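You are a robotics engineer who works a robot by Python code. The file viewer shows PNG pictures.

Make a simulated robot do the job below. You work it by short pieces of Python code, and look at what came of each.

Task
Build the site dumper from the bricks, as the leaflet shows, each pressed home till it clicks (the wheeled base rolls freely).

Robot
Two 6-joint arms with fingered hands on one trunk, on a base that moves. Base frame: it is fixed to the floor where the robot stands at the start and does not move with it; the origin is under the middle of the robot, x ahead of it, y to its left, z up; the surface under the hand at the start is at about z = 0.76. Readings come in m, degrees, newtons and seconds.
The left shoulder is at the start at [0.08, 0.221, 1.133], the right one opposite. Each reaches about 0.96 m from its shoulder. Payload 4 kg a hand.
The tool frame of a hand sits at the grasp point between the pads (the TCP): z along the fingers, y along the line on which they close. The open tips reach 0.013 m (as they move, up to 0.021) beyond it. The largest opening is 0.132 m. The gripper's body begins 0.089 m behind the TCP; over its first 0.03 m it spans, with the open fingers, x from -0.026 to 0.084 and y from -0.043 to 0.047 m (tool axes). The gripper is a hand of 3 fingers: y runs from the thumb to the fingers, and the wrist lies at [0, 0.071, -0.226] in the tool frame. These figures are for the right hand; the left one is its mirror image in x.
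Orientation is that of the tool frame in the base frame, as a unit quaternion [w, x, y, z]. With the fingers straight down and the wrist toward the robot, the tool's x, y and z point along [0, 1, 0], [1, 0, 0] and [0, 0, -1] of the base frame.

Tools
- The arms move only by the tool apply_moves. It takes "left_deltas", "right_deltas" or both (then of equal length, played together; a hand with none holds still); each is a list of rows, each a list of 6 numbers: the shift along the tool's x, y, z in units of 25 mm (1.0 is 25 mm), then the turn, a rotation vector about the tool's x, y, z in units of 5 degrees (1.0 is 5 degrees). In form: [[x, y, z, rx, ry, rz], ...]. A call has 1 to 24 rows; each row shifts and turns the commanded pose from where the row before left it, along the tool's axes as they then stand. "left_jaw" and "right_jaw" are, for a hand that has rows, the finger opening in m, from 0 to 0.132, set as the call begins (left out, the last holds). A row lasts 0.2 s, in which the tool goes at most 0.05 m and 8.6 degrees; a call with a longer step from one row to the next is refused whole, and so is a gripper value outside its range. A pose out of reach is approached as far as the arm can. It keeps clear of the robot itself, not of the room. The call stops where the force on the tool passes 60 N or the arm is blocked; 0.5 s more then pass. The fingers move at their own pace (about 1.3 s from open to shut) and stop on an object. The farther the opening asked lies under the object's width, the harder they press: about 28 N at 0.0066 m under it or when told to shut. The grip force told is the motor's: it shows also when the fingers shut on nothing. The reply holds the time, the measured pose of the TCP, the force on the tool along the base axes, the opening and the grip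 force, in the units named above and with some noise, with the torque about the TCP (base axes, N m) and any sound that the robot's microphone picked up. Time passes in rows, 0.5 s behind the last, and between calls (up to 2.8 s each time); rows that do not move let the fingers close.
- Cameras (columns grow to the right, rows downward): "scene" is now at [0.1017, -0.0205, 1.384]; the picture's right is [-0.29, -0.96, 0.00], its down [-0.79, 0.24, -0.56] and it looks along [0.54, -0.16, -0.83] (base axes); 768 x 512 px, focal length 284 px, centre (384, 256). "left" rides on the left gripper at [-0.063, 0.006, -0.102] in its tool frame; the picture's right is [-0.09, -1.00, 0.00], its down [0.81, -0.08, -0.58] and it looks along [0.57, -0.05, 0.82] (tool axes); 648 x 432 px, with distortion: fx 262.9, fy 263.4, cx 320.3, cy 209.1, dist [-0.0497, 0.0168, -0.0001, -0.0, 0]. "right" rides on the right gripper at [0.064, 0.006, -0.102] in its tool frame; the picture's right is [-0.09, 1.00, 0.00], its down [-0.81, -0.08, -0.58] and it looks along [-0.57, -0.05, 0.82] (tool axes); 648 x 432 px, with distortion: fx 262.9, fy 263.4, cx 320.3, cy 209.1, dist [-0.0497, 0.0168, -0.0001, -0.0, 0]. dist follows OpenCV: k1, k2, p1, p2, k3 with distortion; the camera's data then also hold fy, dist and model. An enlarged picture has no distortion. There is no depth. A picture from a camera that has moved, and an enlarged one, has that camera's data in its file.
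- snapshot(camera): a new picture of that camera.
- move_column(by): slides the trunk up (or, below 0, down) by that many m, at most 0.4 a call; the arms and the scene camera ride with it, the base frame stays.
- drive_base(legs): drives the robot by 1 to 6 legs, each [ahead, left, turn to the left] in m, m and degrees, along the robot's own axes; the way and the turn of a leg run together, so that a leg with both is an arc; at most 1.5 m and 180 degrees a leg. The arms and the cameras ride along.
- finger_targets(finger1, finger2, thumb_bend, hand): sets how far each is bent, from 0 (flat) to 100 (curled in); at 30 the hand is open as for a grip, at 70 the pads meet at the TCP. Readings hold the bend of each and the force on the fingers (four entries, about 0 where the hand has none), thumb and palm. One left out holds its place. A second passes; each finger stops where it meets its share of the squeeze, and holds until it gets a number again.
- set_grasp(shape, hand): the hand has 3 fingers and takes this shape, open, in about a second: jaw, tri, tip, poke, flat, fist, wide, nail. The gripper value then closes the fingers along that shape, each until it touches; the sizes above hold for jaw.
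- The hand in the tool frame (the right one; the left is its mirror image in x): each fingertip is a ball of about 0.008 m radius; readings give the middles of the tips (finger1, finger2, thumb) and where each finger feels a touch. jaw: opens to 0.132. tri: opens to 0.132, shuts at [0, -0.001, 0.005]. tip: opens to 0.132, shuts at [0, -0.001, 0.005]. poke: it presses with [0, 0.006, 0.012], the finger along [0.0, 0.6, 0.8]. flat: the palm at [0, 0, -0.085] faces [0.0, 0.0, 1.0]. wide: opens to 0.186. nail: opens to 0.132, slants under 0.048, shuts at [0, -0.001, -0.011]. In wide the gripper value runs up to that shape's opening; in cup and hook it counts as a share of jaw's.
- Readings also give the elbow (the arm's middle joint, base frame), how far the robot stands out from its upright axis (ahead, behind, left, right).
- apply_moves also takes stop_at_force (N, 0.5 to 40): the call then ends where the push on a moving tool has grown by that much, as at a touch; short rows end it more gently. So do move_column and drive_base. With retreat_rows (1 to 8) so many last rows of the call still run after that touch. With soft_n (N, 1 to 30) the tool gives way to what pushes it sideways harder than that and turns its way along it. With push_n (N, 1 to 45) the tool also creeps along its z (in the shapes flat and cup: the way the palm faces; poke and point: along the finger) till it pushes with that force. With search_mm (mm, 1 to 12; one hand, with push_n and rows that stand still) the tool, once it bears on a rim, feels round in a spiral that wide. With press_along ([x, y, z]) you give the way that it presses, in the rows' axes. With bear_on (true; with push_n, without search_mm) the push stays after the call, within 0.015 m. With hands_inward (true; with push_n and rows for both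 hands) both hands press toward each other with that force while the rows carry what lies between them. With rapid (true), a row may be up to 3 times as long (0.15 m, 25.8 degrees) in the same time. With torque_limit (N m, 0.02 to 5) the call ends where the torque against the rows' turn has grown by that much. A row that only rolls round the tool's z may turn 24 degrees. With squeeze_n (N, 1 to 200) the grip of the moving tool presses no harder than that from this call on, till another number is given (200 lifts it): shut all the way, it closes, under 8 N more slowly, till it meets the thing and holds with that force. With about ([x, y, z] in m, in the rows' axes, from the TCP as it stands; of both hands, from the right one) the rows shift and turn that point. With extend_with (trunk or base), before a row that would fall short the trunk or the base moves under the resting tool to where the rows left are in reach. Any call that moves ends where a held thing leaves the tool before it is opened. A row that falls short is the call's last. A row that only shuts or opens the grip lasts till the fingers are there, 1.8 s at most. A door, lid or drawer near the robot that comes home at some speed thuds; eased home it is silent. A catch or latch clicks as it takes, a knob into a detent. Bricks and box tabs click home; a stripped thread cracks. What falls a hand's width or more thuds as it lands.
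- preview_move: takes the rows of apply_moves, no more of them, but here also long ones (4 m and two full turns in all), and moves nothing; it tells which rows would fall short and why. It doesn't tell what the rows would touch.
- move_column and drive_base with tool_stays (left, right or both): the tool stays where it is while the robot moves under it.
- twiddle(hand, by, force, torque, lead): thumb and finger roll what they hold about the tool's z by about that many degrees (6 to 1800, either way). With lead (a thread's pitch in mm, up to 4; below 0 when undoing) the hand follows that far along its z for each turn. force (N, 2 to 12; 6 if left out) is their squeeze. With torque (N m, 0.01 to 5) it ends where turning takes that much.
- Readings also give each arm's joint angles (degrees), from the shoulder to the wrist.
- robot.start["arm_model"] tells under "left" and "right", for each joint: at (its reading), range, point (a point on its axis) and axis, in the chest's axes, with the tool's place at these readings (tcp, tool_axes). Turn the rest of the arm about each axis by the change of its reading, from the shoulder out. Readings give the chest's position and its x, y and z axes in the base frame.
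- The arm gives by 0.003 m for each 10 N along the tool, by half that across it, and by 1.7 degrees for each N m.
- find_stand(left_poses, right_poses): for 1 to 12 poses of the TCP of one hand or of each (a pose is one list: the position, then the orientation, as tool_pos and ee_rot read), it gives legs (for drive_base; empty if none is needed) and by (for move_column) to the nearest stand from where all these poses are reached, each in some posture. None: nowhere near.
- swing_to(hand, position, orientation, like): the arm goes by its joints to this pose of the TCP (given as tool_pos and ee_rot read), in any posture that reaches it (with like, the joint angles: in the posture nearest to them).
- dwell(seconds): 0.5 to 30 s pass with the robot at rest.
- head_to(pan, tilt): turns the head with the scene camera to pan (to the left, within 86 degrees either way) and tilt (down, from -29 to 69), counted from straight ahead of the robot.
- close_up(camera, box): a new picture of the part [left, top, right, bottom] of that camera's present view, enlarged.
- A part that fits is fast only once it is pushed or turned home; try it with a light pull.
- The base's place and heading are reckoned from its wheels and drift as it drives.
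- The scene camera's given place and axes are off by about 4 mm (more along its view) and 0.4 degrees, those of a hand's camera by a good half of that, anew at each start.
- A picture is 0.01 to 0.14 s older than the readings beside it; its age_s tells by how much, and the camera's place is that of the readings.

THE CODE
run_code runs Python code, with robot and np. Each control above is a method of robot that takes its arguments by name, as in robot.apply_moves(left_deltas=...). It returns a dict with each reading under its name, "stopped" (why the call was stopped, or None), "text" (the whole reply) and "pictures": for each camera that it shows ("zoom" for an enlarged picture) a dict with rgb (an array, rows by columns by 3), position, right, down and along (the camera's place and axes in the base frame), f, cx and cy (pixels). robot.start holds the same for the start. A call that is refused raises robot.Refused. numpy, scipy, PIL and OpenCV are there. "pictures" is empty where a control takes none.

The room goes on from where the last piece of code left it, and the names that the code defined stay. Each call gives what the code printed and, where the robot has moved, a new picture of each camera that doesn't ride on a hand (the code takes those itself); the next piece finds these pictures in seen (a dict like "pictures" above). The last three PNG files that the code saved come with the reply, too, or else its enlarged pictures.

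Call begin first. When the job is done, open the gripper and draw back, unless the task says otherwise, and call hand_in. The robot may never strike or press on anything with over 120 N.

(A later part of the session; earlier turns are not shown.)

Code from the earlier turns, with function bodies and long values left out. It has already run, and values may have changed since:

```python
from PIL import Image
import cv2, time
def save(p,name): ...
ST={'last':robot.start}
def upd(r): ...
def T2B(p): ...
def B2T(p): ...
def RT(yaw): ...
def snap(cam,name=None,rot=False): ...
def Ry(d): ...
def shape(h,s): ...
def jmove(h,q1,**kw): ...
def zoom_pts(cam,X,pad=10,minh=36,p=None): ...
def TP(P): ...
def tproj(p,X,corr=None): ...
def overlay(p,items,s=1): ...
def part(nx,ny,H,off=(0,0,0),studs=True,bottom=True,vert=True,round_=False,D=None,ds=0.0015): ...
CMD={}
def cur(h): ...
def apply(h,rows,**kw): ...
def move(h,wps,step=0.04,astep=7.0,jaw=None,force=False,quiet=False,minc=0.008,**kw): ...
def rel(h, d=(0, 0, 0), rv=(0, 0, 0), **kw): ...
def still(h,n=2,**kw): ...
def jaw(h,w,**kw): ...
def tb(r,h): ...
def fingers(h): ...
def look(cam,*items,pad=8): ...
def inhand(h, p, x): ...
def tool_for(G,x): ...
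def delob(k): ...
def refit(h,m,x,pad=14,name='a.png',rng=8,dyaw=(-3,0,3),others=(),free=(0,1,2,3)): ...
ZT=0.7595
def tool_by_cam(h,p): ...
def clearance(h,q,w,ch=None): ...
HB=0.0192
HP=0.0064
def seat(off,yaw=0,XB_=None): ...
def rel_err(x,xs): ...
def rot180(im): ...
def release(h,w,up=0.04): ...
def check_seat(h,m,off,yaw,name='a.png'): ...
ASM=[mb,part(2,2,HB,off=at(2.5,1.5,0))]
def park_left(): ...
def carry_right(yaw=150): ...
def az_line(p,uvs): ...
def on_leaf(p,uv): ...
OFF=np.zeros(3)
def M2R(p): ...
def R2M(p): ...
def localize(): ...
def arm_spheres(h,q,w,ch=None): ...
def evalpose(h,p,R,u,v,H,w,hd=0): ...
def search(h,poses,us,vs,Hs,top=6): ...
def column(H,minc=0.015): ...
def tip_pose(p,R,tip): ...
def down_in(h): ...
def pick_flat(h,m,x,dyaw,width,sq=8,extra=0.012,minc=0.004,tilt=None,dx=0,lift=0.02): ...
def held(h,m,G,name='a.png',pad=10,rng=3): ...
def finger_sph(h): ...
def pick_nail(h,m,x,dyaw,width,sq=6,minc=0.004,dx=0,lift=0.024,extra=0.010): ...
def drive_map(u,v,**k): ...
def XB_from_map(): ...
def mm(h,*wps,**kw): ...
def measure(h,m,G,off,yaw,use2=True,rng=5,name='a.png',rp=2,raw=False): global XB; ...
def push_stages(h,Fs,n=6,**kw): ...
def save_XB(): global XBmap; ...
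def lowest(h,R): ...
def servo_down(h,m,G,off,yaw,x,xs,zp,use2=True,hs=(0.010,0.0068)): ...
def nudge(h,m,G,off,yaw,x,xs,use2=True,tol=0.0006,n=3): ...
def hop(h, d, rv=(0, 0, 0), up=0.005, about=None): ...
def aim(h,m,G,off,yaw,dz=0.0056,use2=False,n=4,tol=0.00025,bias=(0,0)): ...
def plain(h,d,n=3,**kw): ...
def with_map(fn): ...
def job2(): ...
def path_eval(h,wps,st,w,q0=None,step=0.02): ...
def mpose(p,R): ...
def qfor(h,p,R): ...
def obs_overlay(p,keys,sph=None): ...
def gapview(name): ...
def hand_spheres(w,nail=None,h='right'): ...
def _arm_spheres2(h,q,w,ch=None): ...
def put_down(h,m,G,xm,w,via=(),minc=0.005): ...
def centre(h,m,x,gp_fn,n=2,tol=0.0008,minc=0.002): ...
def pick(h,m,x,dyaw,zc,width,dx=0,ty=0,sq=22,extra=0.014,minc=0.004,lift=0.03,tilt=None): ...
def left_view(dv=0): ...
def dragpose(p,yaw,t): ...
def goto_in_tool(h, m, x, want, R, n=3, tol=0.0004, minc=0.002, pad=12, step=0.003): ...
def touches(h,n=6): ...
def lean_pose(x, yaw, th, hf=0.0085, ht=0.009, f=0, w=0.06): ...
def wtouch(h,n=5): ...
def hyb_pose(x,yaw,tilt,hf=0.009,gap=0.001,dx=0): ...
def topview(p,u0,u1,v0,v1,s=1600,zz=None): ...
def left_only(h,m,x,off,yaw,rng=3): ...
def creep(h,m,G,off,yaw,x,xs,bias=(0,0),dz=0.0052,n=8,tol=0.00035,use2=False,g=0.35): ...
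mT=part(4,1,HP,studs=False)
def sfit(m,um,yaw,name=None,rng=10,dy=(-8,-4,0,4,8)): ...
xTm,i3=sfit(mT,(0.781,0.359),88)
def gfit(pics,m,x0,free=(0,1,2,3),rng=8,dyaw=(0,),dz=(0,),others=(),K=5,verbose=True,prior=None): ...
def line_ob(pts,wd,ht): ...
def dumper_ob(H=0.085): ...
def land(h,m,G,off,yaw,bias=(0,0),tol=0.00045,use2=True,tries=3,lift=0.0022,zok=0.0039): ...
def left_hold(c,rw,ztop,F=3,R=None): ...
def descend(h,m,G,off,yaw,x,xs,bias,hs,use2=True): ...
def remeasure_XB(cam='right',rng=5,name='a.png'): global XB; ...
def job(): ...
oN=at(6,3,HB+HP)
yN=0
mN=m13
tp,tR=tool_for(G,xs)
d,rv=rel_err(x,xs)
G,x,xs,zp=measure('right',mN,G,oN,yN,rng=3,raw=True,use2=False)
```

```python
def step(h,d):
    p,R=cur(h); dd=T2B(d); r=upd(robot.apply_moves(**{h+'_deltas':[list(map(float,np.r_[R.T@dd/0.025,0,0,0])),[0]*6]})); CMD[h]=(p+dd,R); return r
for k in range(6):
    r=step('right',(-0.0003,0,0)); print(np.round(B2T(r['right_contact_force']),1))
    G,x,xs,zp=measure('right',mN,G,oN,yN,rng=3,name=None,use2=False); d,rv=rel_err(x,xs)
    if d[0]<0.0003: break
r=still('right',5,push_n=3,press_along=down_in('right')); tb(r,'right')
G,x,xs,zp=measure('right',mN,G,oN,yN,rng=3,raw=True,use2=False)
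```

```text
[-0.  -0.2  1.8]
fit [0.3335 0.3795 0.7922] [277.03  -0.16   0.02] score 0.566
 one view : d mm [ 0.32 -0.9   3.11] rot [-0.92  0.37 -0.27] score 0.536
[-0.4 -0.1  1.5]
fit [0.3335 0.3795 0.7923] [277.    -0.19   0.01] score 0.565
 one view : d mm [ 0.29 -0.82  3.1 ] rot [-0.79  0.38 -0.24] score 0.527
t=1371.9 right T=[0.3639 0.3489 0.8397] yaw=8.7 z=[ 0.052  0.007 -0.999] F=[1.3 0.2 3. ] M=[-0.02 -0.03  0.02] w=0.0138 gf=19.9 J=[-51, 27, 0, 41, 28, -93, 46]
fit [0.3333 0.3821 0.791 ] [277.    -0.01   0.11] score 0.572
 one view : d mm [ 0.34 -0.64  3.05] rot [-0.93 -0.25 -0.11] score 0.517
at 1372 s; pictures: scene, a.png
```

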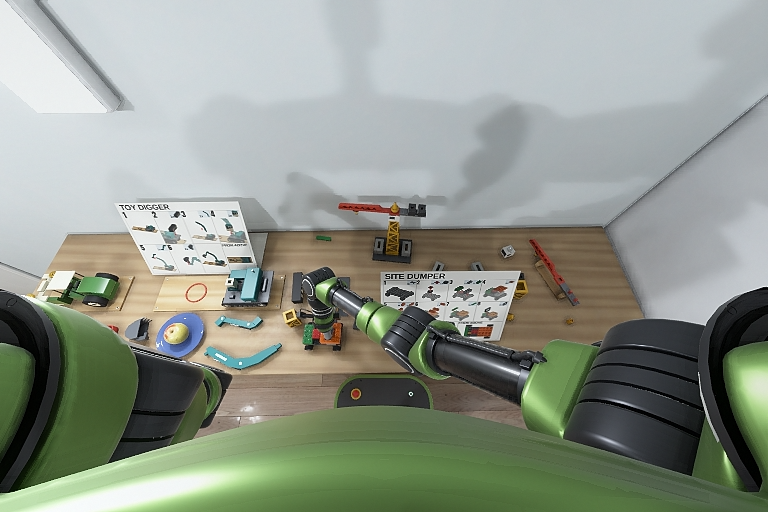

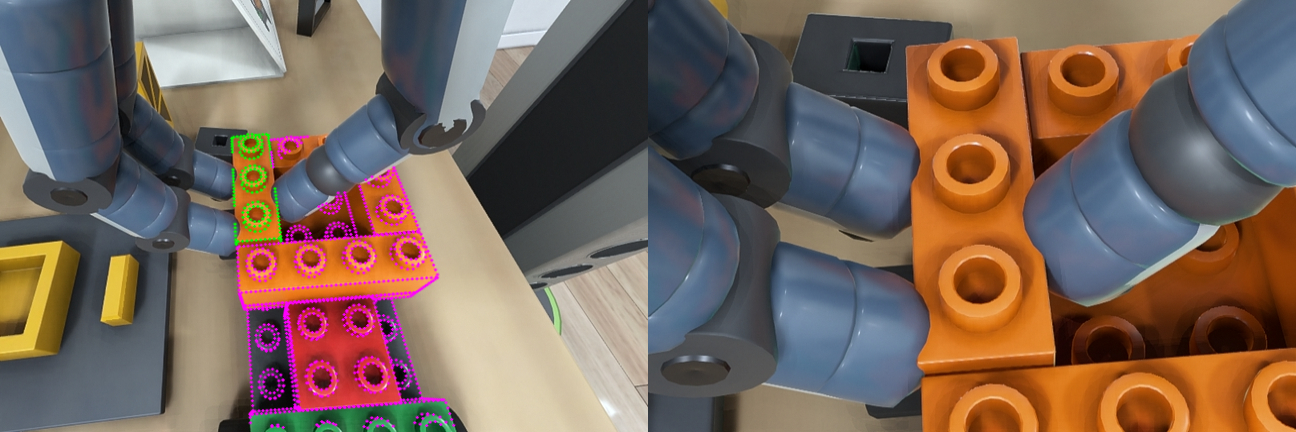

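```python
r=jaw('right',0.0,squeeze_n=28)
r=push_stages('right',(6,))
G,x,xs,zp=measure('right',mN,G,oN,yN,rng=3,name=None,use2=False)
r=push_stages('right',(17,),n=16)
G,x,xs,zp=measure('right',mN,G,oN,yN,rng=3,raw=True,use2=False)
```

```text
t=1373.7 right T=[0.3627 0.3487 0.84  ] yaw=8.6 z=[ 0.053  0.004 -0.999] F=[0.3 0.1 5.4] M=[-0.02  0.    0.01] w=0.0137 gf=28.5 J=[-51, 27, 0, 40, 28, -93, 46]
  tips [[0.0119, 0.0131, 0.0041], [-0.0122, 0.0118, 0.0044], [-0.0006, -0.0137, 0.0033]] forces [11.7, 13.9, 0.1, 0.1, 25.4, 0.1] touch [[0.0114, 0.0081, 0.0038], [-0.011, 0.0071, 0.0038], [-0.0009, -0.0073, 0.0033]]
fit [0.3343 0.3796 0.7911] [276.86  -0.12   0.06] score 0.573
 one view : d mm [ 0.25 -0.83  2.72] rot [-1.42  0.54 -0.17] score 0.534
t=1377.3 right T=[0.3634 0.3503 0.8361] yaw=8.7 z=[ 0.051  0.01  -0.999] F=[-1.7 -0.8 16.9] M=[-0.04 -0.03 -0.01] w=0.0158 gf=27.8 J=[-51, 28, 0, 37, 28, -91, 45] >> heard: click
  tips [[0.0119, 0.0131, 0.0041], [-0.012, 0.0122, 0.0044], [-0.0001, -0.014, 0.0029]] forces [13.5, 15.2, 0.1, 0.0, 32.2, 0.0] touch [[0.0114, 0.008, 0.0038], [-0.0105, 0.0067, 0.0042], [-0.0005, -0.0079, 0.0034]]
fit [0.3335 0.382  0.7911] [277.01  -0.08   0.05] score 0.561
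 one view : d mm [ 0.25 -0.74 -0.25] rot [-0.52 -0.15 -0.37] score 0.533
at 1377 s; pictures: scene, a.png
```

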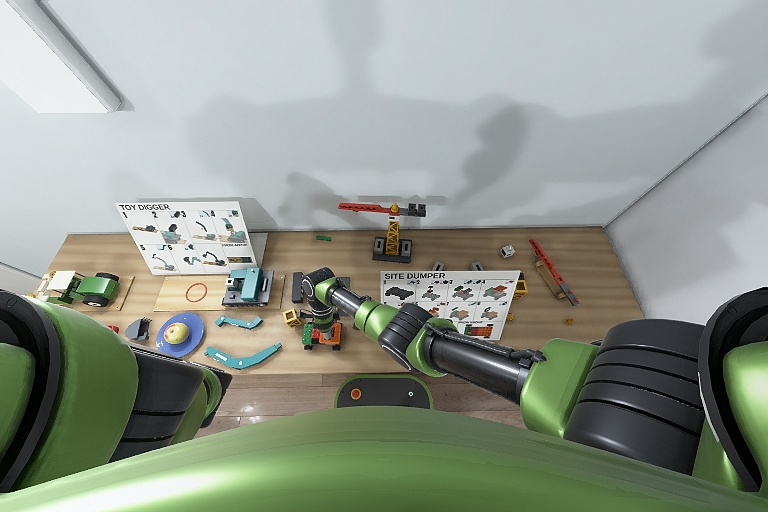

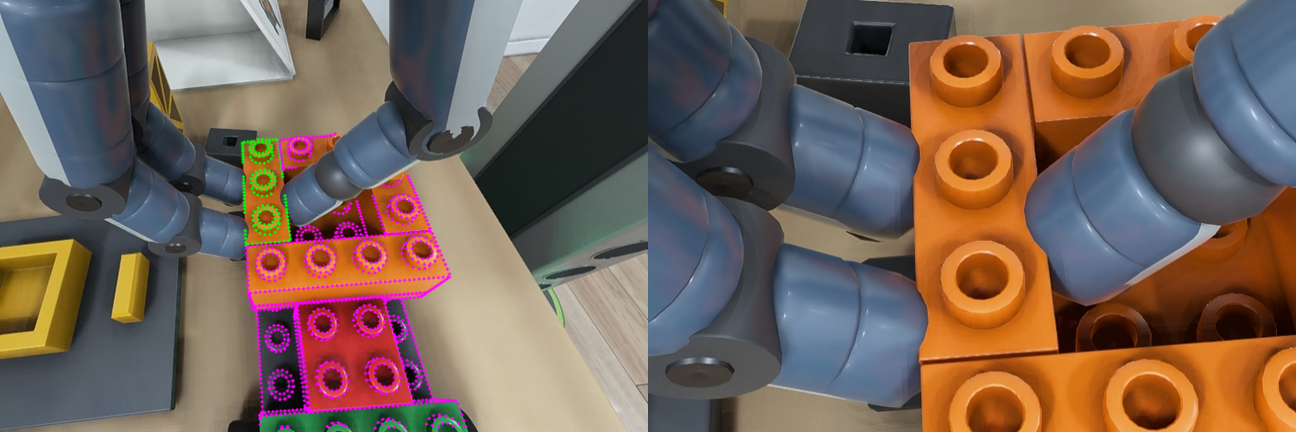

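```python
r=release('right',0.025,0.042)
ASM.append(part(3,1,HB,off=oN)); 
r=mm('right',(0.39,0.275,0.915,320),(0.37,0.30,0.96,275),step=0.02); r=still('right')
remeasure_XB(); dumper_ob()
def job():
    for yaw,t in ((120,-24),(90,-24),(100,-30),(138,-24)):
        print('drag',yaw,t)
        search('right',[dragpose((0.779,0.358,0.777),yaw,t),dragpose((0.70,0.39,0.777),yaw,t),((0.70,0.39,0.761),RT(172),0.026),((0.70,0.39,0.81),RT(172),0.026)],(0.12,0.18,0.22),(0.4,0.5,0.6,0.7),(1.38,1.44,1.5),top=3)
o=OFF.copy(); OFF[:]=0
try: job()
finally: OFF[:]=o
```

```text
t=1378.3 right T=[0.3631 0.3478 0.8365] yaw=8.6 z=[ 0.052  0.007 -0.999] F=[0.9 0.7 2.1] M=[ 0.02 -0.09  0.01] w=0.0157 gf=28.3 J=[-51, 28, 0, 39, 28, -92, 45]
t=1381.5 right T=[0.3628 0.3467 0.8774] yaw=8.6 z=[ 0.053  0.009 -0.999] F=[ 0.6  0.5 -0.2] M=[0.04 0.02 0.  ] w=0.0251 gf=0.0 J=[-51, 23, 0, 54, 28, -101, 50]
t=1385.2 right T=[0.3429 0.3662 0.9602] yaw=282.7 z=[ 0.002  0.    -1.   ] F=[-0.8  1.2  0.4] M=[ 0.02 -0.02  0.02] w=0.0251 gf=0.1 J=[-54, 6, 0, 91, 27, -67, 136]
fit [0.3338 0.379  0.7916] [276.97   0.1    0.14] score 0.558
XBmap [  0.3632   0.3141   0.7916 268.9206   0.       0.    ]
drag 120 -24
   0.8 (0.22, 0.4, 1.5, 47, ('wall', (0.023, 'hand')), 59, [-27, 12, 0, 59, -49, -56, -61])
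   0.8 (0.18, 0.4, 1.5, 45, ('wall', (0.023, 'hand')), 48, [-24, 19, 0, 48, -50, -52, -60])
   0.79 (0.22, 0.4, 1.44, 41, ('wall', (0.023, 'hand')), 75, [-27, 8, 0, 75, -44, -64, -71])
drag 90 -24
   0.85 (0.22, 0.5, 1.5, 31, ('wall', (0.025, 'hand')), 60, [-19, 11, 0, 60, -48, -72, -46])
   0.85 (0.12, 0.4, 1.44, 29, ('wall', (0.025, 'hand')), 31, [-26, 36, 0, 31, -48, -74, -39])
   0.85 (0.18, 0.5, 1.5, 29, ('wall', (0.025, 'hand')), 48, [-18, 19, 0, 48, -49, -69, -44])
drag 100 -30
   0.89 (0.18, 0.4, 1.5, 41, ('wall', (0.026, 'hand')), 43, [-28, 21, 0, 43, -54, -65, -36])
   0.89 (0.22, 0.4, 1.5, 37, ('wall', (0.026, 'hand')), 55, [-31, 13, 0, 55, -52, -69, -37])
   0.89 (0.12, 0.4, 1.44, 36, ('wall', (0.026, 'hand')), 46, [-25, 27, 0, 46, -52, -67, -45])
drag 138 -24
   0.33 (0.22, 0.4, 1.5, 47, ('wall', (0.009, 'hand')), 62, [-23, 9, 0, 62, -42, -41, -81])
   0.33 (0.18, 0.4, 1.5, 45, ('wall', (0.009, 'hand')), 52, [-21, 17, 0, 52, -44, -38, -81])
   0.33 (0.22, 0.4, 1.44, 41, ('wall', (0.009, 'hand')), 77, [-23, 6, 0, 77, -35, -50, -92])
at 1386 s; pictures: scene, a.png
```

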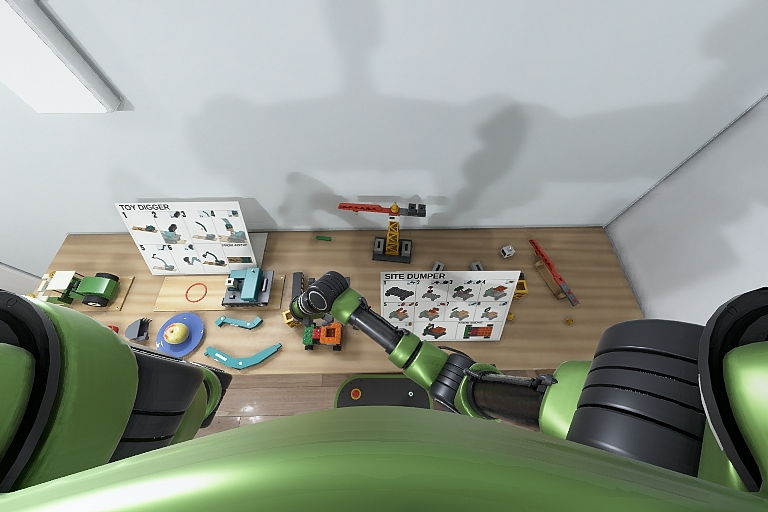

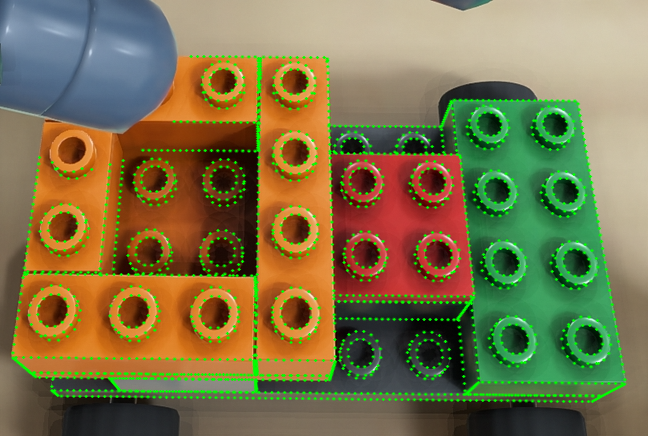

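```python
r=drive_map(-0.12,0.42)
r=jmove('right',np.array([-20,8,0,105,-30,-95,-120.]),jaw=0.0,squeeze_n=10)
r=column(1.50)
xTm,i3=sfit(mT,xTm,xTm[3],dy=(-3,0,3),name=None)
r=drive_map(0.18,0.45)
F1=np.array(ST['last']['right_fingertips'][0])
d0=dragpose((xTm[0],xTm[1],0.778),100,-30)
r=mm('right',(0.70,0.38,0.92,RT(105)@Ry(-20)),(*(d0[0]+[0,0,0.035]),d0[1]),step=0.025); r=still('right')
xT=np.r_[M2R(xTm[:3]),xTm[3]+OFF[2],0,0]
xT,z=refit('right',mT,xT,pad=14,rng=8,dyaw=(-2,0,2)); print('map',R2M(xT[:3]),xT[3]-OFF[2]); fingers('right')
snap('right','r.png',True)
```

```text
stand (array([-0.1535,  0.4173]), 8.600000000000001) None
localize [30.33 79.58  8.44] inliers 131 of 223
 map stand [-0.1144  0.4231]
t=1400.8 right T=[0.3685 0.3915 1.0522] yaw=141.6 z=[-0.055  0.098 -0.994] F=[-0.3 -0.6  0.3] M=[0.   0.02 0.  ] w=0.0001 gf=10.5 J=[-20, 8, 0, 105, -30, -96, -120]
chest 1.499 None
fit [0.7404 0.4838 0.7595] [90.06  0.    0.  ] score 0.530
 map [ 0.7795  0.3578  0.7595 81.624 ]
stand (array([0.1255, 0.4893]), 8.5) None
localize [29.2  81.49  8.49] inliers 26 of 81
 map stand [0.1735 0.4516]
t=1407.3 right T=[0.7494 0.4873 0.823 ] yaw=108.6 z=[ 0.469  0.163 -0.868] F=[-0.3  0.3  0.5] M=[ 0.03 -0.03 -0.03] w=0.0001 gf=9.9 J=[-23, 14, 0, 61, -50, -67, -48]
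fit [0.7364 0.4822 0.7598] [90.49  0.    0.  ] score 0.549
map [0.7766 0.3544 0.7598] 81.99912930599194
  tips [[0.0121, 0.0016, 0.0043], [-0.0117, 0.0033, 0.0042], [-0.0001, -0.0043, 0.0022]] forces [0.0, 0.0, 0.0, 0.1, 0.0, 0.1] touch None
at 1408 s; pictures: scene, a.png, r.png
```

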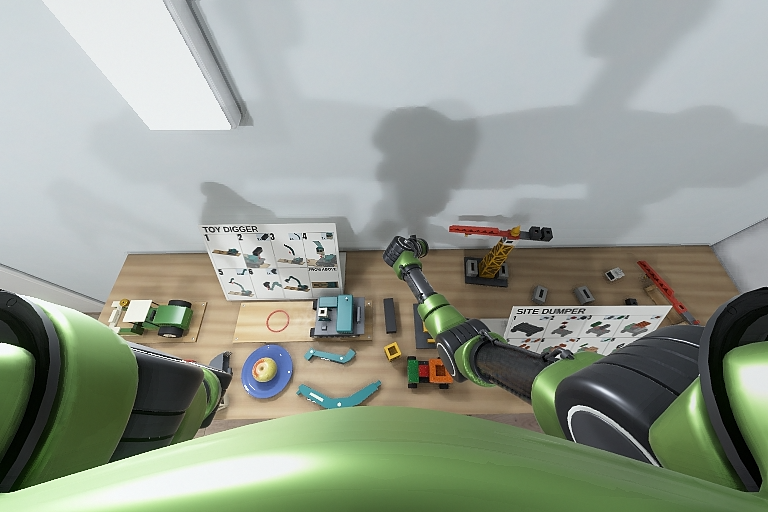

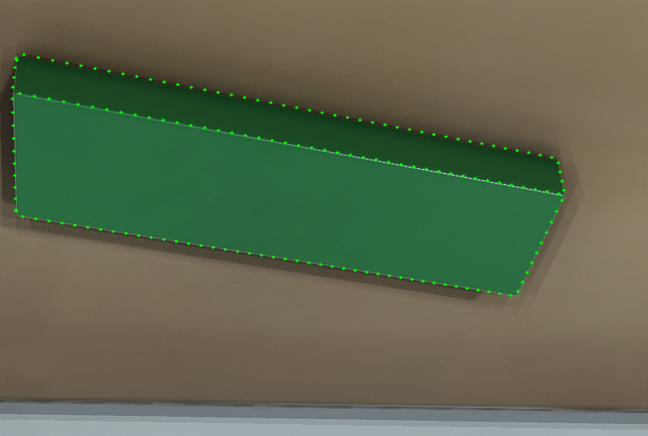

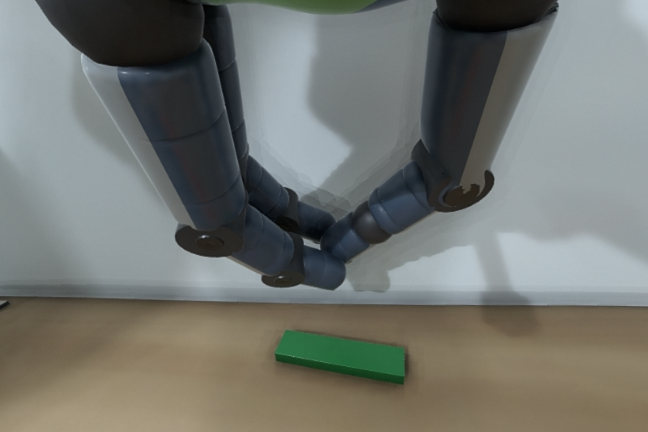

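```python
F1n=np.array(ST['last']['right_fingertips'][0])
tp,tR=tool_by_cam('right',z); tip=tp+tR@(F1n+[0.004,-0.003,0.009]); d=np.r_[xT[:2]+[0.001,0]-tip[:2],0]; print('tip',tip,'d',d)
r=rel('right',d+[0,0,ZT+HP+0.006-tip[2]],step=0.008,stop_at_force=3)
r=rel('right',(0,0,-0.012),step=0.001,stop_at_force=2)
r=still('right',4,push_n=3,press_along=down_in('right')); wtouch('right',2)
r=rel('right',(-0.015,0,0),step=0.003,push_n=3,press_along=down_in('right')); wtouch('right',1)
x2,z=refit('right',mT,xT-[0.007,0,0,0,0,0],pad=22,rng=10,dyaw=(-6,-3,0,3,6)); snap('right','r.png',True)
```

```text
tip [0.7416 0.4827 0.8037] d [-0.0043 -0.0005  0.    ]
t=1409.7 right T=[0.7468 0.4869 0.7899] yaw=108.7 z=[ 0.473  0.165 -0.866] F=[-0.1 -0.4  0.5] M=[ 0.    0.   -0.01] w=0.0001 gf=10.2 J=[-23, 16, 0, 52, -53, -62, -42]
t=1411.7 right T=[0.746  0.4867 0.7867] yaw=108.6 z=[ 0.472  0.162 -0.867] F=[ 0.4 -0.3  0.3] M=[-0.02  0.02  0.04] w=0.0001 gf=10.0 J=[-23, 17, 0, 50, -54, -62, -41] >> stopped in row 8 (right hand): the force on the tool changed by as much as was asked; the commanded pose now lies on the row's line, as far along as the tool got
   f1 h 17.3 tip [12.1  1.6  4.3] touch off (world) [nan nan nan] r nan ang nan
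   f2 h 29.2 tip [-11.7   3.3   4.2] touch off (world) [nan nan nan] r nan ang nan
   th h 25.1 tip [-0.1 -4.3  2.2] touch off (world) [nan nan nan] r nan ang nan
   forces [0.  0.  0.  0.1 0.  0. ] F [0.7 0.6 2.2] w 0.0001 gf 10.6
t=1415.0 right T=[0.7303 0.4885 0.7834] yaw=108.6 z=[ 0.47   0.161 -0.868] F=[-0.6 -0.5 -0.2] M=[0.01 0.   0.01] w=0.0001 gf=10.0 J=[-24, 14, 0, 54, -53, -63, -41]
   f1 h 14.4 tip [12.1  1.6  4.3] touch off (world) [nan nan nan] r nan ang nan
   f2 h 26.3 tip [-11.7   3.3   4.2] touch off (world) [nan nan nan] r nan ang nan
   th h 22.2 tip [-0.1 -4.3  2.2] touch off (world) [nan nan nan] r nan ang nan
   forces [0.1 0.  0.1 0.  0.1 0. ] F [-0.9  0.1  0.3] w 0.0001 gf 10.1
fit [0.7417 0.4824 0.7572] [89.7  0.   0. ] score 0.453
at 1415 s; pictures: scene, a.png, r.png
```

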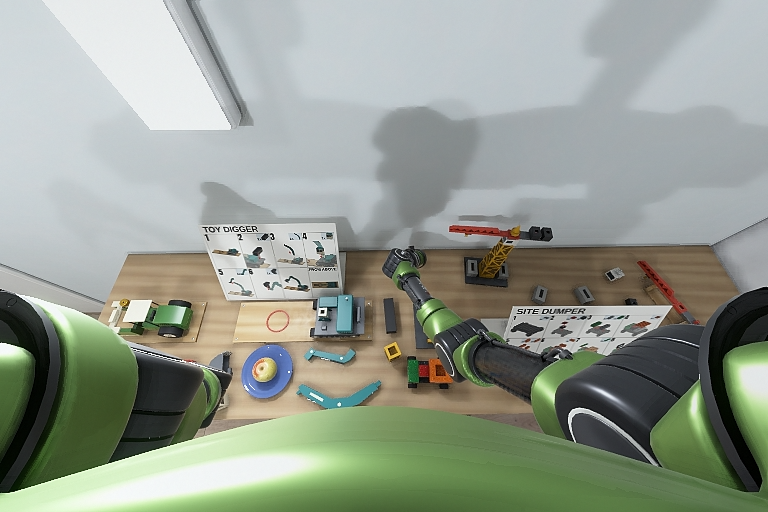

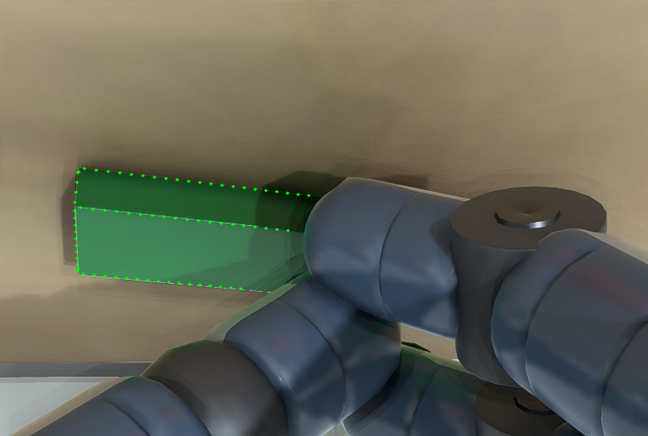

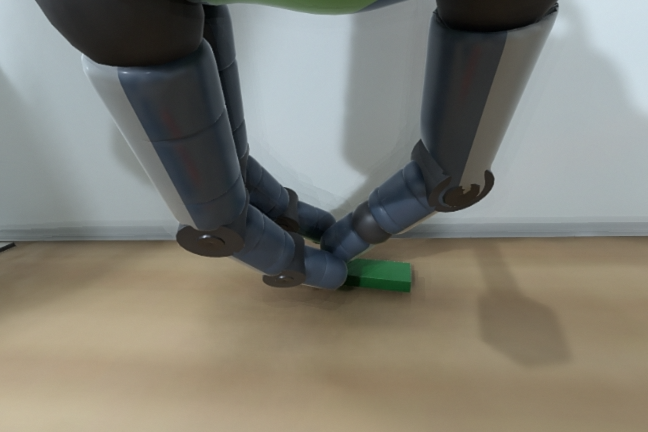

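```python
r=rel('right',(0,0,0.03),step=0.008); r=still('right')
xT,z=refit('right',mT,xT,pad=14,rng=8,dyaw=(-2,0,2),name=None); print('map',R2M(xT[:3]),xT[3]-OFF[2])
z=zoom_pts('right',TP(M2R(np.array([(0.76,0.30,ZT),(0.76,0.41,ZT),(0.84,0.30,ZT+0.02),(0.84,0.41,ZT+0.02)]))),4); z['cam']='right'
im=z['rgb'].copy()
for u,c in ((0.81,(255,0,0)),(0.82,(0,255,0)),(0.83,(0,0,255)),(0.84,(255,255,0))):
    P=tproj(z,M2R(np.array([(u,v,ZT) for v in np.linspace(0.28,0.43,16)]))); P=np.array(P[0] if isinstance(P,tuple) else P)
    for a in P: cv2.circle(im,(int(a[0]),int(a[1])),1,c,-1)
Image.fromarray(rot180(im)).save('a.png')
```

```text
t=1416.7 right T=[0.7295 0.4882 0.8131] yaw=108.8 z=[ 0.471  0.163 -0.867] F=[ 0.3 -0.2 -0.1] M=[ 0.01 -0.02 -0.02] w=0.0001 gf=10.4 J=[-24, 12, 0, 63, -51, -67, -47]
fit [0.7379 0.4828 0.7584] [89.88  0.    0.  ] score 0.536
map [0.7781 0.3548 0.7584] 81.3914905578788
at 1417 s; pictures: scene, a.png
```

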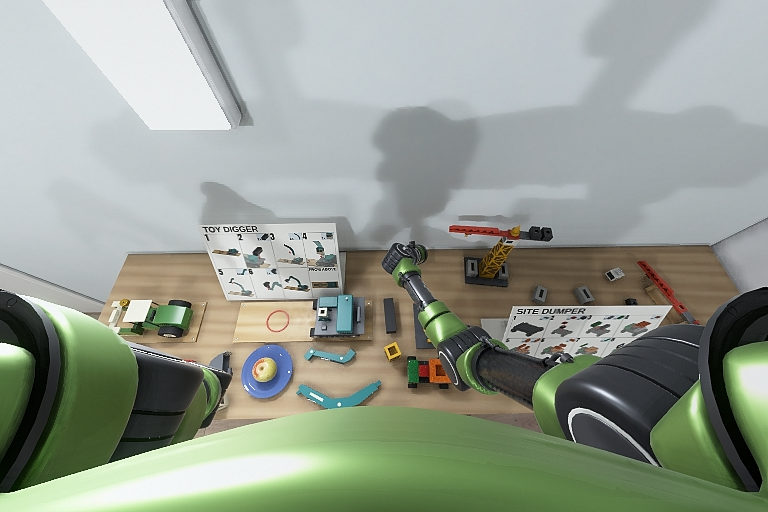

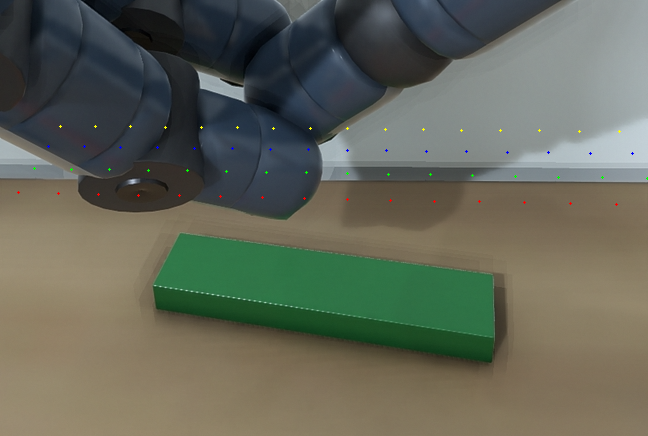

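```python
r=upd(robot.finger_targets(finger2=32,hand='right')); fingers('right')
F1n=np.array(ST['last']['right_fingertips'][0])
R=RT(105+OFF[2])@Ry(-32)
n=np.array([np.cos(np.radians(xT[3]-90)),np.sin(np.radians(xT[3]-90)),0]); e=np.array([-n[1],n[0],0])
P=np.r_[xT[:2],ZT+0.0115]+n*0.0185-e*0.001
p,_=tip_pose(P,R,F1n)
r=move('right',[(p+[0,0,0.02],R)],step=0.006,stop_at_force=3,minc=0.003); r=still('right')
x2,z=refit('right',mT,xT,pad=14,rng=5,dyaw=(0,),name=None); tp,tR=tool_by_cam('right',z); tip=tp+tR@F1n
P=np.r_[x2[:2],ZT+0.0115]+n*0.0185-e*0.001; d=P-tip; print('d',d)
r=rel('right',(d[0],d[1],-0.012),step=0.002,stop_at_force=2.5,minc=0.003)
r=rel('right',(0,0,-0.012),step=0.001,stop_at_force=2,minc=0.003); wtouch('right',2)
snap('right','r.png',True)
```

```text
tips [[0.0125, 0.0022, 0.0052], [-0.0121, 0.0323, 0.0115], [-0.0003, -0.0029, 0.0018]] forces [0.1, 0.0, 0.1, 0.0, 0.0, 0.0] touch None
t=1420.6 right T=[0.7651 0.4842 0.8019] yaw=113.3 z=[ 0.485  0.209 -0.849] F=[ 0.3  0.9 -0.5] M=[ 0.01  0.01 -0.02] w=0.0001 gf=0.0 J=[-21, 16, 0, 54, -54, -57, -46]
fit [0.7373 0.4832 0.7587] [89.93  0.    0.  ] score 0.545
d [-0.0002  0.     -0.0199]
t=1422.9 right T=[0.763  0.4815 0.791 ] yaw=113.4 z=[ 0.489  0.209 -0.847] F=[0.6 0.8 0.7] M=[-0.    0.01  0.02] w=0.0001 gf=0.0 J=[-21, 16, 0, 51, -56, -56, -44]
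t=1425.7 right T=[0.7654 0.4829 0.78  ] yaw=113.4 z=[ 0.489  0.209 -0.847] F=[0.3 0.7 0.7] M=[0.01 0.05 0.01] w=0.0001 gf=0.1 J=[-21, 18, 0, 46, -58, -54, -41]
   f1 h 9.9 tip [12.   2.6  4.8] touch off (world) [nan nan nan] r nan ang nan
   f2 h 22.8 tip [-12.3  70.8   4.6] touch off (world) [nan nan nan] r nan ang nan
   th h 19.0 tip [-0.3 -2.9  1.8] touch off (world) [nan nan nan] r nan ang nan
   forces [0.  0.1 0.  0.  0.  0. ] F [-0.2 -0.4  1.4] w 0.0001 gf 0.0
at 1426 s; pictures: scene, r.png
```

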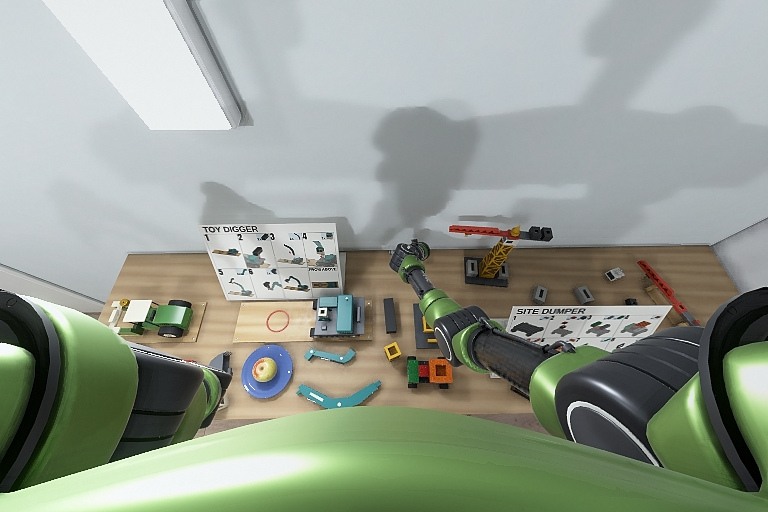

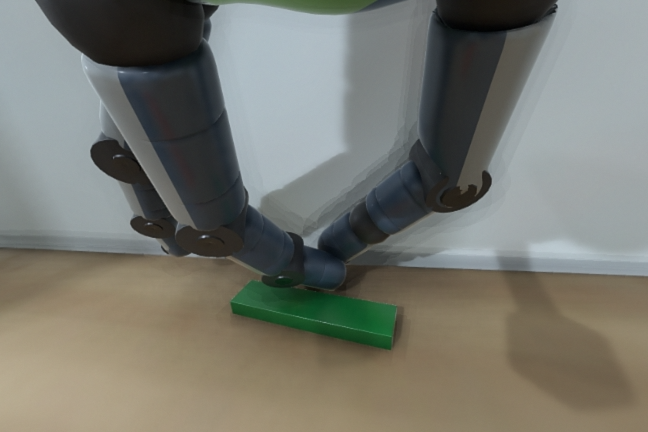

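```python
CMD.pop('right',None)
r=rel('right',-n*0.03+[0,0,0.0004],step=0.003,stop_at_force=4,minc=0.003); r=still('right'); wtouch('right',1)
x2=xT.copy(); x2[:2]-=n[:2]*0.026; x2,z=refit('right',mT,x2,pad=18,rng=8,dyaw=(-20,-15,-10,-5,0,5,10,15,20)); print('map',R2M(x2[:3]),x2[3]-OFF[2]); snap('right','r.png',True)
```

```text
t=1429.0 right T=[0.7329 0.4824 0.7807] yaw=113.4 z=[ 0.489  0.209 -0.847] F=[-0.7 -0.2  0.1] M=[ 0.02 -0.02 -0.02] w=0.0001 gf=0.0 J=[-23, 13, 0, 54, -56, -57, -42]
   f1 h 10.8 tip [12.   2.6  4.8] touch off (world) [nan nan nan] r nan ang nan
   f2 h 23.7 tip [-12.3  70.8   4.6] touch off (world) [nan nan nan] r nan ang nan
   th h 19.9 tip [-0.3 -2.9  1.8] touch off (world) [nan nan nan] r nan ang nan
   forces [0.1 0.1 0.  0.  0.  0.1] F [0.7 0.5 1. ] w 0.0001 gf 0.1
fit [0.7089 0.482  0.76  ] [92.2  0.   0. ] score 0.571
map [0.7493 0.3583 0.76  ] 83.70972340277055
at 1430 s; pictures: scene, a.png, r.png
```

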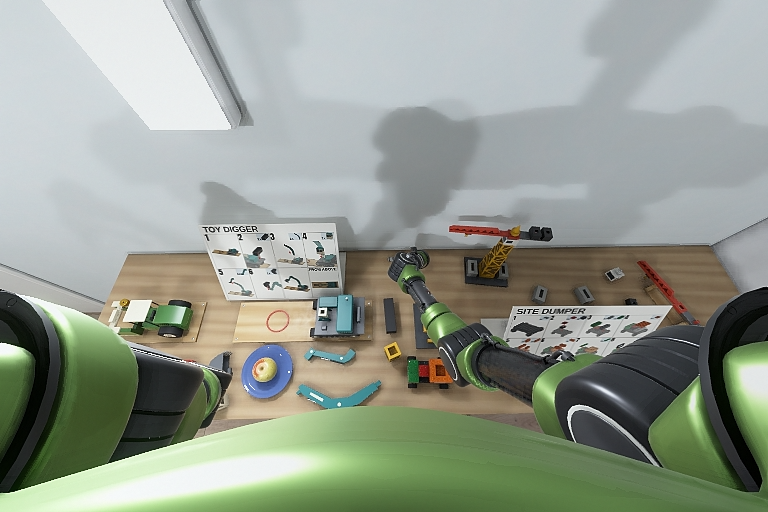

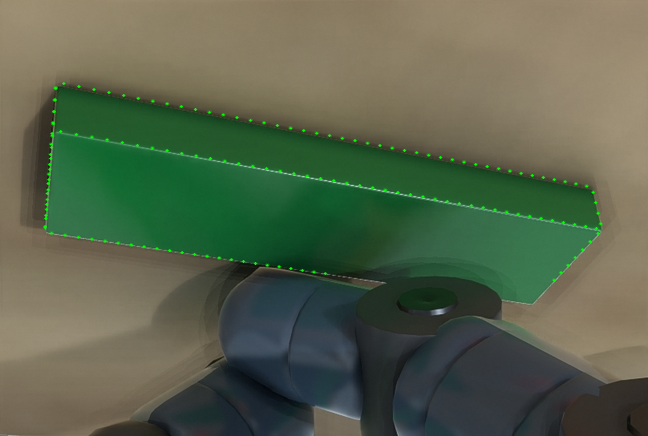

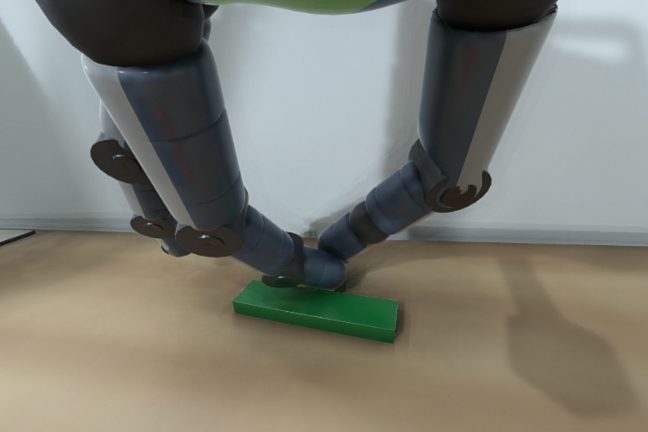

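```python
r=rel('right',-n*0.035,step=0.003,stop_at_force=4,minc=0.003)
r=rel('right',n*0.003+[0,0,0.04],step=0.008); r=still('right')
x2[:2]-=n[:2]*0.035; xT,z=refit('right',mT,x2,pad=18,rng=8,dyaw=(-10,-5,0,5,10,15),name=None); print('map',R2M(xT[:3]),xT[3]-OFF[2])
R=RT(xT[3]+90)
r=move('right',[(T2B((xT[0]-0.01,xT[1],0.84)),R)],step=0.012,astep=6)
r=shape('right','nail'); ST['nail']=True; r=jaw('right',0.027,squeeze_n=200); r=still('right',2)
r=move('right',[(T2B((xT[0],xT[1],0.80)),R)],step=0.012); r=still('right',2); fingers('right')
xT,z=refit('right',mT,xT,pad=14,rng=6,dyaw=(-2,0,2)); print(clearance('right',r['right_joint angles'],0.027)[:3])
```

```text
t=1433.2 right T=[0.6979 0.4814 0.7797] yaw=113.4 z=[ 0.489  0.209 -0.847] F=[ 0.3 -1.1  3. ] M=[-0.01  0.06  0.01] w=0.0001 gf=0.0 J=[-25, 7, 0, 61, -55, -60, -42] >> stopped in row 12 (right hand): the force on the tool changed by as much as was asked; the commanded pose now lies on the row's line, as far along as the tool got
t=1434.8 right T=[0.7021 0.4828 0.8187] yaw=113.4 z=[ 0.489  0.209 -0.847] F=[ 0.1 -0.2  0.6] M=[ 0.    0.   -0.02] w=0.0001 gf=0.1 J=[-25, 5, 0, 72, -52, -64, -49]
fit [0.6734 0.481  0.7587] [92.27  0.    0.  ] score 0.564
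map [0.7141 0.3625 0.7587] 83.78439007200424
t=1438.5 right T=[0.6664 0.4832 0.84  ] yaw=182.3 z=[-0.     0.003 -1.   ] F=[ 0.2  0.9 -0.1] M=[ 0.02 -0.02  0.04] w=0.0001 gf=0.1 J=[-20, 5, 0, 81, -22, -51, -145]
t=1443.5 right T=[0.6737 0.4817 0.7999] yaw=182.3 z=[-0.002  0.004 -1.   ] F=[-0.2 -0.2  0.5] M=[-0.02  0.03  0.  ] w=0.0264 gf=0.0 J=[-20, 7, 0, 71, -24, -44, -142]
  tips [[0.0128, 0.0209, -0.0105], [-0.0125, 0.0225, -0.0097], [-0.0004, -0.0216, -0.0121]] forces [0.0, 0.1, 0.0, 0.0, 0.0, 0.1] touch None
fit [0.6761 0.4798 0.7598] [92.17  0.    0.  ] score 0.512
[('wall', (0.05, 'hand')), ('crane', (0.063, 'hand')), ('cw', (0.067, 'hand'))]
at 1444 s; pictures: scene, a.png
```

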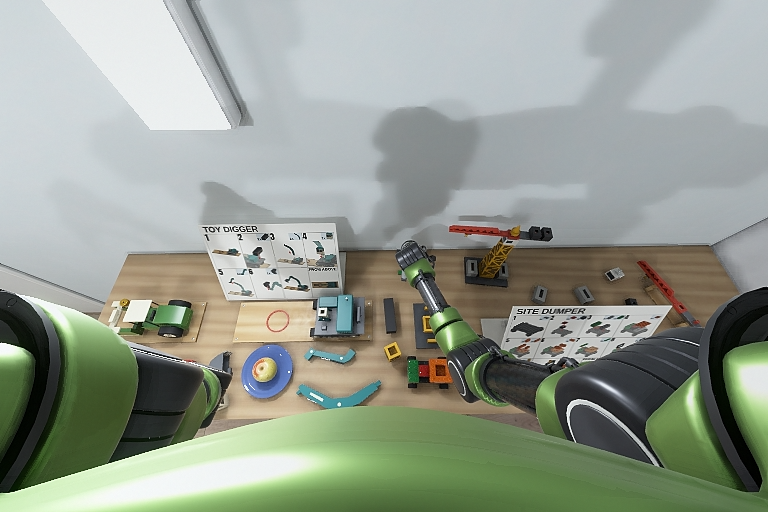

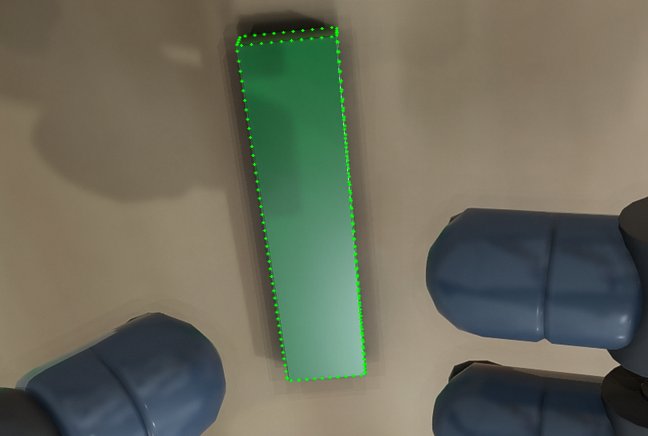

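```python
R=RT(xT[3]+90)
xT,G,z=goto_in_tool('right',mT,xT,(0.0,-0.0003,0.015),R,n=1)
xT,G,z=goto_in_tool('right',mT,xT,(0.0,-0.0003,0.004),R,n=1)
r=rel('right',(0,0,-0.009),step=0.0008,stop_at_force=2.5,minc=0.004)
r=still('right',6,push_n=3); tb(r,'right'); wtouch('right',3)
r=apply('right',[[0]*6]*8,right_jaw=0.0,squeeze_n=5,push_n=3); tb(r,'right'); wtouch('right',4)
z=look('right',(mT,xT),pad=20); x=gfit([z],mT,xT,free=range(6),rng=3); G=inhand('right',z,x); print(G[0],G[1][:,2]); save(dict(rgb=rot180(overlay(z,[(mT,x)]))),'a.png')
```

```text
in tool [ 1.1 -2.8 39.9] X [-1.    -0.003  0.   ] up [-0. -0. -1.]
  in tool [ 2.2  1.2 15.9] X [-1.    -0.004  0.004] up [-0.004 -0.001 -1.   ]
  in tool [ 0.6  1.1 15.8] X [-1.    -0.004  0.004] up [-0.004 -0.001 -1.   ]
  in tool [ 0.3 -1.1  3.5] X [-1.     0.005  0.002] up [-0.002  0.002 -1.   ]
t=1451.3 right T=[0.6753 0.4808 0.7588] yaw=181.7 z=[-0.     0.003 -1.   ] F=[-1.3  1.4  0.1] M=[-0.01 -0.03  0.01] w=0.0265 gf=0.1 J=[-20, 11, 0, 59, -28, -36, -136] >> stopped in row 11 (right hand): the force on the tool changed by as much as was asked; the commanded pose now lies on the row's line, as far along as the tool got
t=1452.8 right T=[0.6757 0.4808 0.7587] yaw=181.8 z=[-0.     0.003 -1.   ] F=[-0.6  0.8  2.2] M=[ 0.01 -0.06  0.03] w=0.0264 gf=0.0 J=[-19, 11, 0, 59, -28, -36, -136]
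   f1 h 9.7 tip [ 12.8  20.9 -10.5] touch off (world) [nan nan nan] r nan ang nan
   f2 h 8.9 tip [-12.5  22.5  -9.7] touch off (world) [nan nan nan] r nan ang nan
   th h 11.4 tip [ -0.6 -22.6 -12.2] touch off (world) [ -0.6  -1.8 -11.2] r 11.4 ang 80
   forces [0.1 0.  0.  0.  2.4 0. ] F [-0.5  1.6  2.4] w 0.027 gf 0.1
t=1456.7 right T=[0.6757 0.4805 0.7585] yaw=181.8 z=[-0.002  0.001 -1.   ] F=[0.2 0.1 3.6] M=[-0.01 -0.02 -0.01] w=0.0104 gf=4.9 J=[-19, 11, 0, 59, -28, -36, -136]
   f1 h 9.1 tip [ 11.8  13.9 -10.2] touch off (world) [ 7.   0.9 -2. ] r 7.3 ang 16
   f2 h 9.7 tip [-12.3  12.4 -10.8] touch off (world) [ 5.8 -0.1 -2.7] r 6.4 ang 25
   th h 12.4 tip [  0.2 -13.3 -13.5] touch off (world) [-4.  -0.2 -5.4] r 6.8 ang 53
   forces [2.3 2.2 0.  0.  4.8 0. ] F [-0.3 -0.4  3.3] w 0.0105 gf 4.9
fit [0.6757 0.4823 0.7601] [92.57 -0.09  0.07] score 0.514
[ 0.0002 -0.0003 -0.0018] [-0.0036  0.0011 -1.    ]
at 1458 s; pictures: scene, a.png
```

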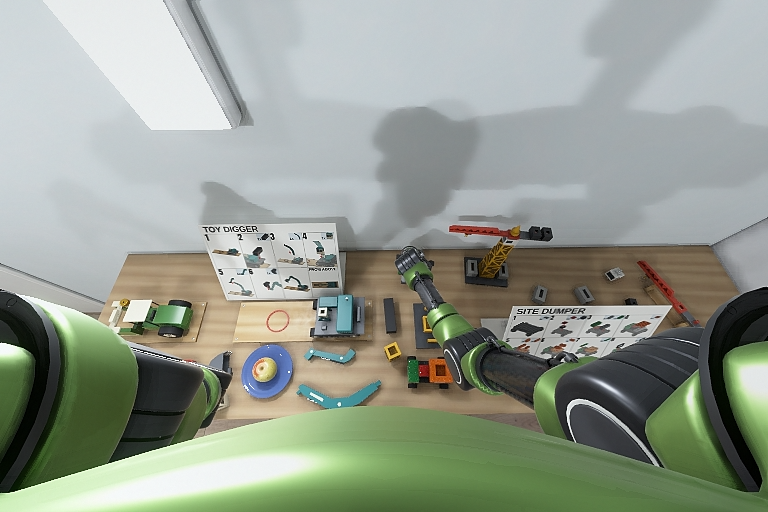

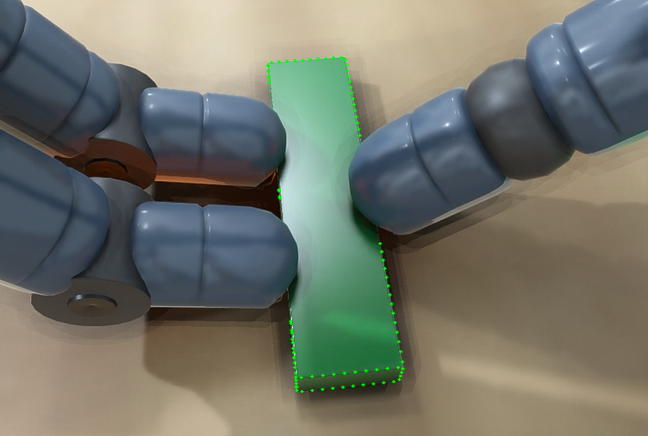

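```python
r=plain('right',(0,0,0.009),n=3); wtouch('right',4)
G2,x,z=held('right',mT,G,None,pad=20,rng=4); save(dict(rgb=rot180(overlay(z,[(mT,x)]))),'a.png')
```

```text
t=1459.3 right T=[0.6757 0.4797 0.7661] yaw=181.8 z=[-0.002  0.001 -1.   ] F=[ 0.4 -0.3 -0.6] M=[ 0.02  0.01 -0.02] w=0.0083 gf=5.0 J=[-20, 10, 0, 62, -27, -38, -137]
   f1 h 17.7 tip [ 11.9  11.3 -11. ] touch off (world) [ 5.3  0.9 -6.8] r 8.7 ang 52
   f2 h 17.7 tip [-12.5  10.7 -11. ] touch off (world) [ 4.5  0.4 -7.3] r 8.5 ang 58
   th h 19.8 tip [  0.5 -12.2 -13.1] touch off (world) [-2.4 -0.7 -9.8] r 10.1 ang 76
   forces [1.3 1.2 0.  0.  2.6 0. ] F [-0.2 -0.5  0.2] w 0.0083 gf 4.8
fit [0.6778 0.4812 0.764 ] [92.07 -0.32  4.89] score 0.563
 in hand [-0.0001 -0.001   0.0014] up [-0.004 -0.084 -0.996] X [-1.     0.005  0.004]
at 1460 s; pictures: scene, a.png
```

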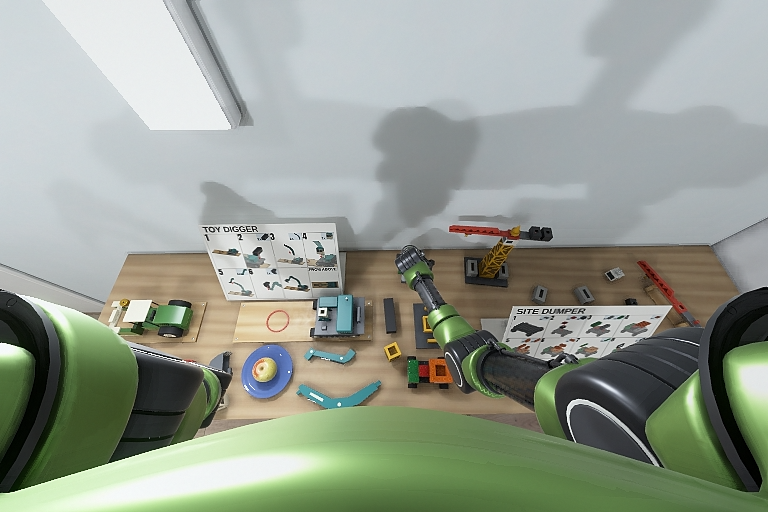

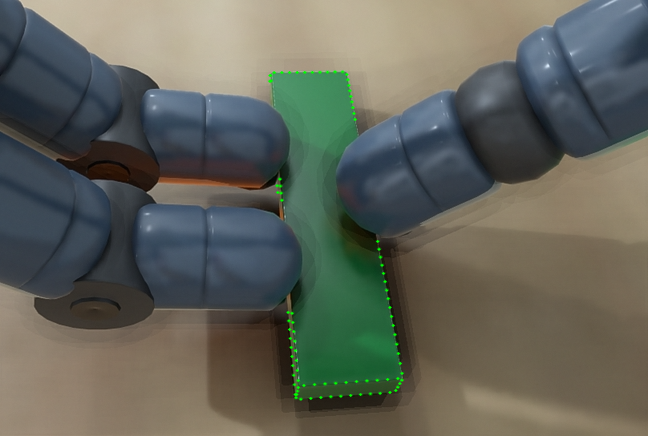

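```python
G=G2
r=upd(robot.dwell(seconds=10)); G,x,z=held('right',mT,G,None,pad=14)
for k in range(2):
    r=plain('right',(0.012,0.008,0.003),n=1); r=plain('right',(-0.012,-0.008,-0.003),n=1)
r=upd(robot.dwell(seconds=10)); G,x,z=held('right',mT,G,None,pad=20); wtouch('right',4); save(dict(rgb=rot180(overlay(z,[(mT,x)]))),'a.png')
```

```text
fit [0.6775 0.4811 0.7636] [92.05 -0.56  5.43] score 0.565
 in hand [-0.     -0.0007  0.0018] up [-0.008 -0.093 -0.996] X [-1.     0.005  0.008]
t=1471.5 right T=[0.6878 0.4883 0.7702] yaw=181.8 z=[-0.002  0.001 -1.   ] F=[-1.   0.1  0.1] M=[ 0.03 -0.02  0.  ] w=0.007 gf=5.2 J=[-20, 12, 0, 59, -28, -38, -137]
t=1472.3 right T=[0.6768 0.4811 0.7661] yaw=181.8 z=[-0.002  0.001 -1.   ] F=[ 0.5 -0.5  0. ] M=[0. 0. 0.] w=0.007 gf=5.7 J=[-19, 10, 0, 61, -27, -38, -137]
t=1473.3 right T=[0.6886 0.4893 0.7681] yaw=181.8 z=[-0.002  0.001 -1.   ] F=[0.1 0.9 0.2] M=[0.05 0.01 0.03] w=0.007 gf=5.1 J=[-20, 13, 0, 58, -28, -37, -137]
t=1474.2 right T=[0.678  0.4789 0.7649] yaw=181.8 z=[-0.002  0.001 -1.   ] F=[-0.7  0.3 -0.2] M=[-0.01  0.03 -0.01] w=0.007 gf=5.1 J=[-19, 10, 0, 61, -27, -37, -137]
fit [0.6785 0.4798 0.7632] [91.96 -2.06  0.28] score 0.567
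 in hand [ 0.0005 -0.0009  0.0012] up [-0.036 -0.004 -0.999] X [-0.999  0.001  0.036]
   f1 h 16.6 tip [ 11.9  11.3 -11. ] touch off (world) [ 5.3  0.9 -8.1] r 9.7 ang 56
   f2 h 15.4 tip [-11.9  10.8  -9.8] touch off (world) [ 4.8 -0.8 -7. ] r 8.5 ang 55
   th h 18.1 tip [ -0.1 -12.3 -12.5] touch off (world) [-2.2 -1.2 -9.6] r 9.9 ang 76
   forces [2.  2.4 0.  0.  3.6 0. ] F [-0.3  0.3  0.2] w 0.0069 gf 5.1
at 1485 s; pictures: scene, a.png
```

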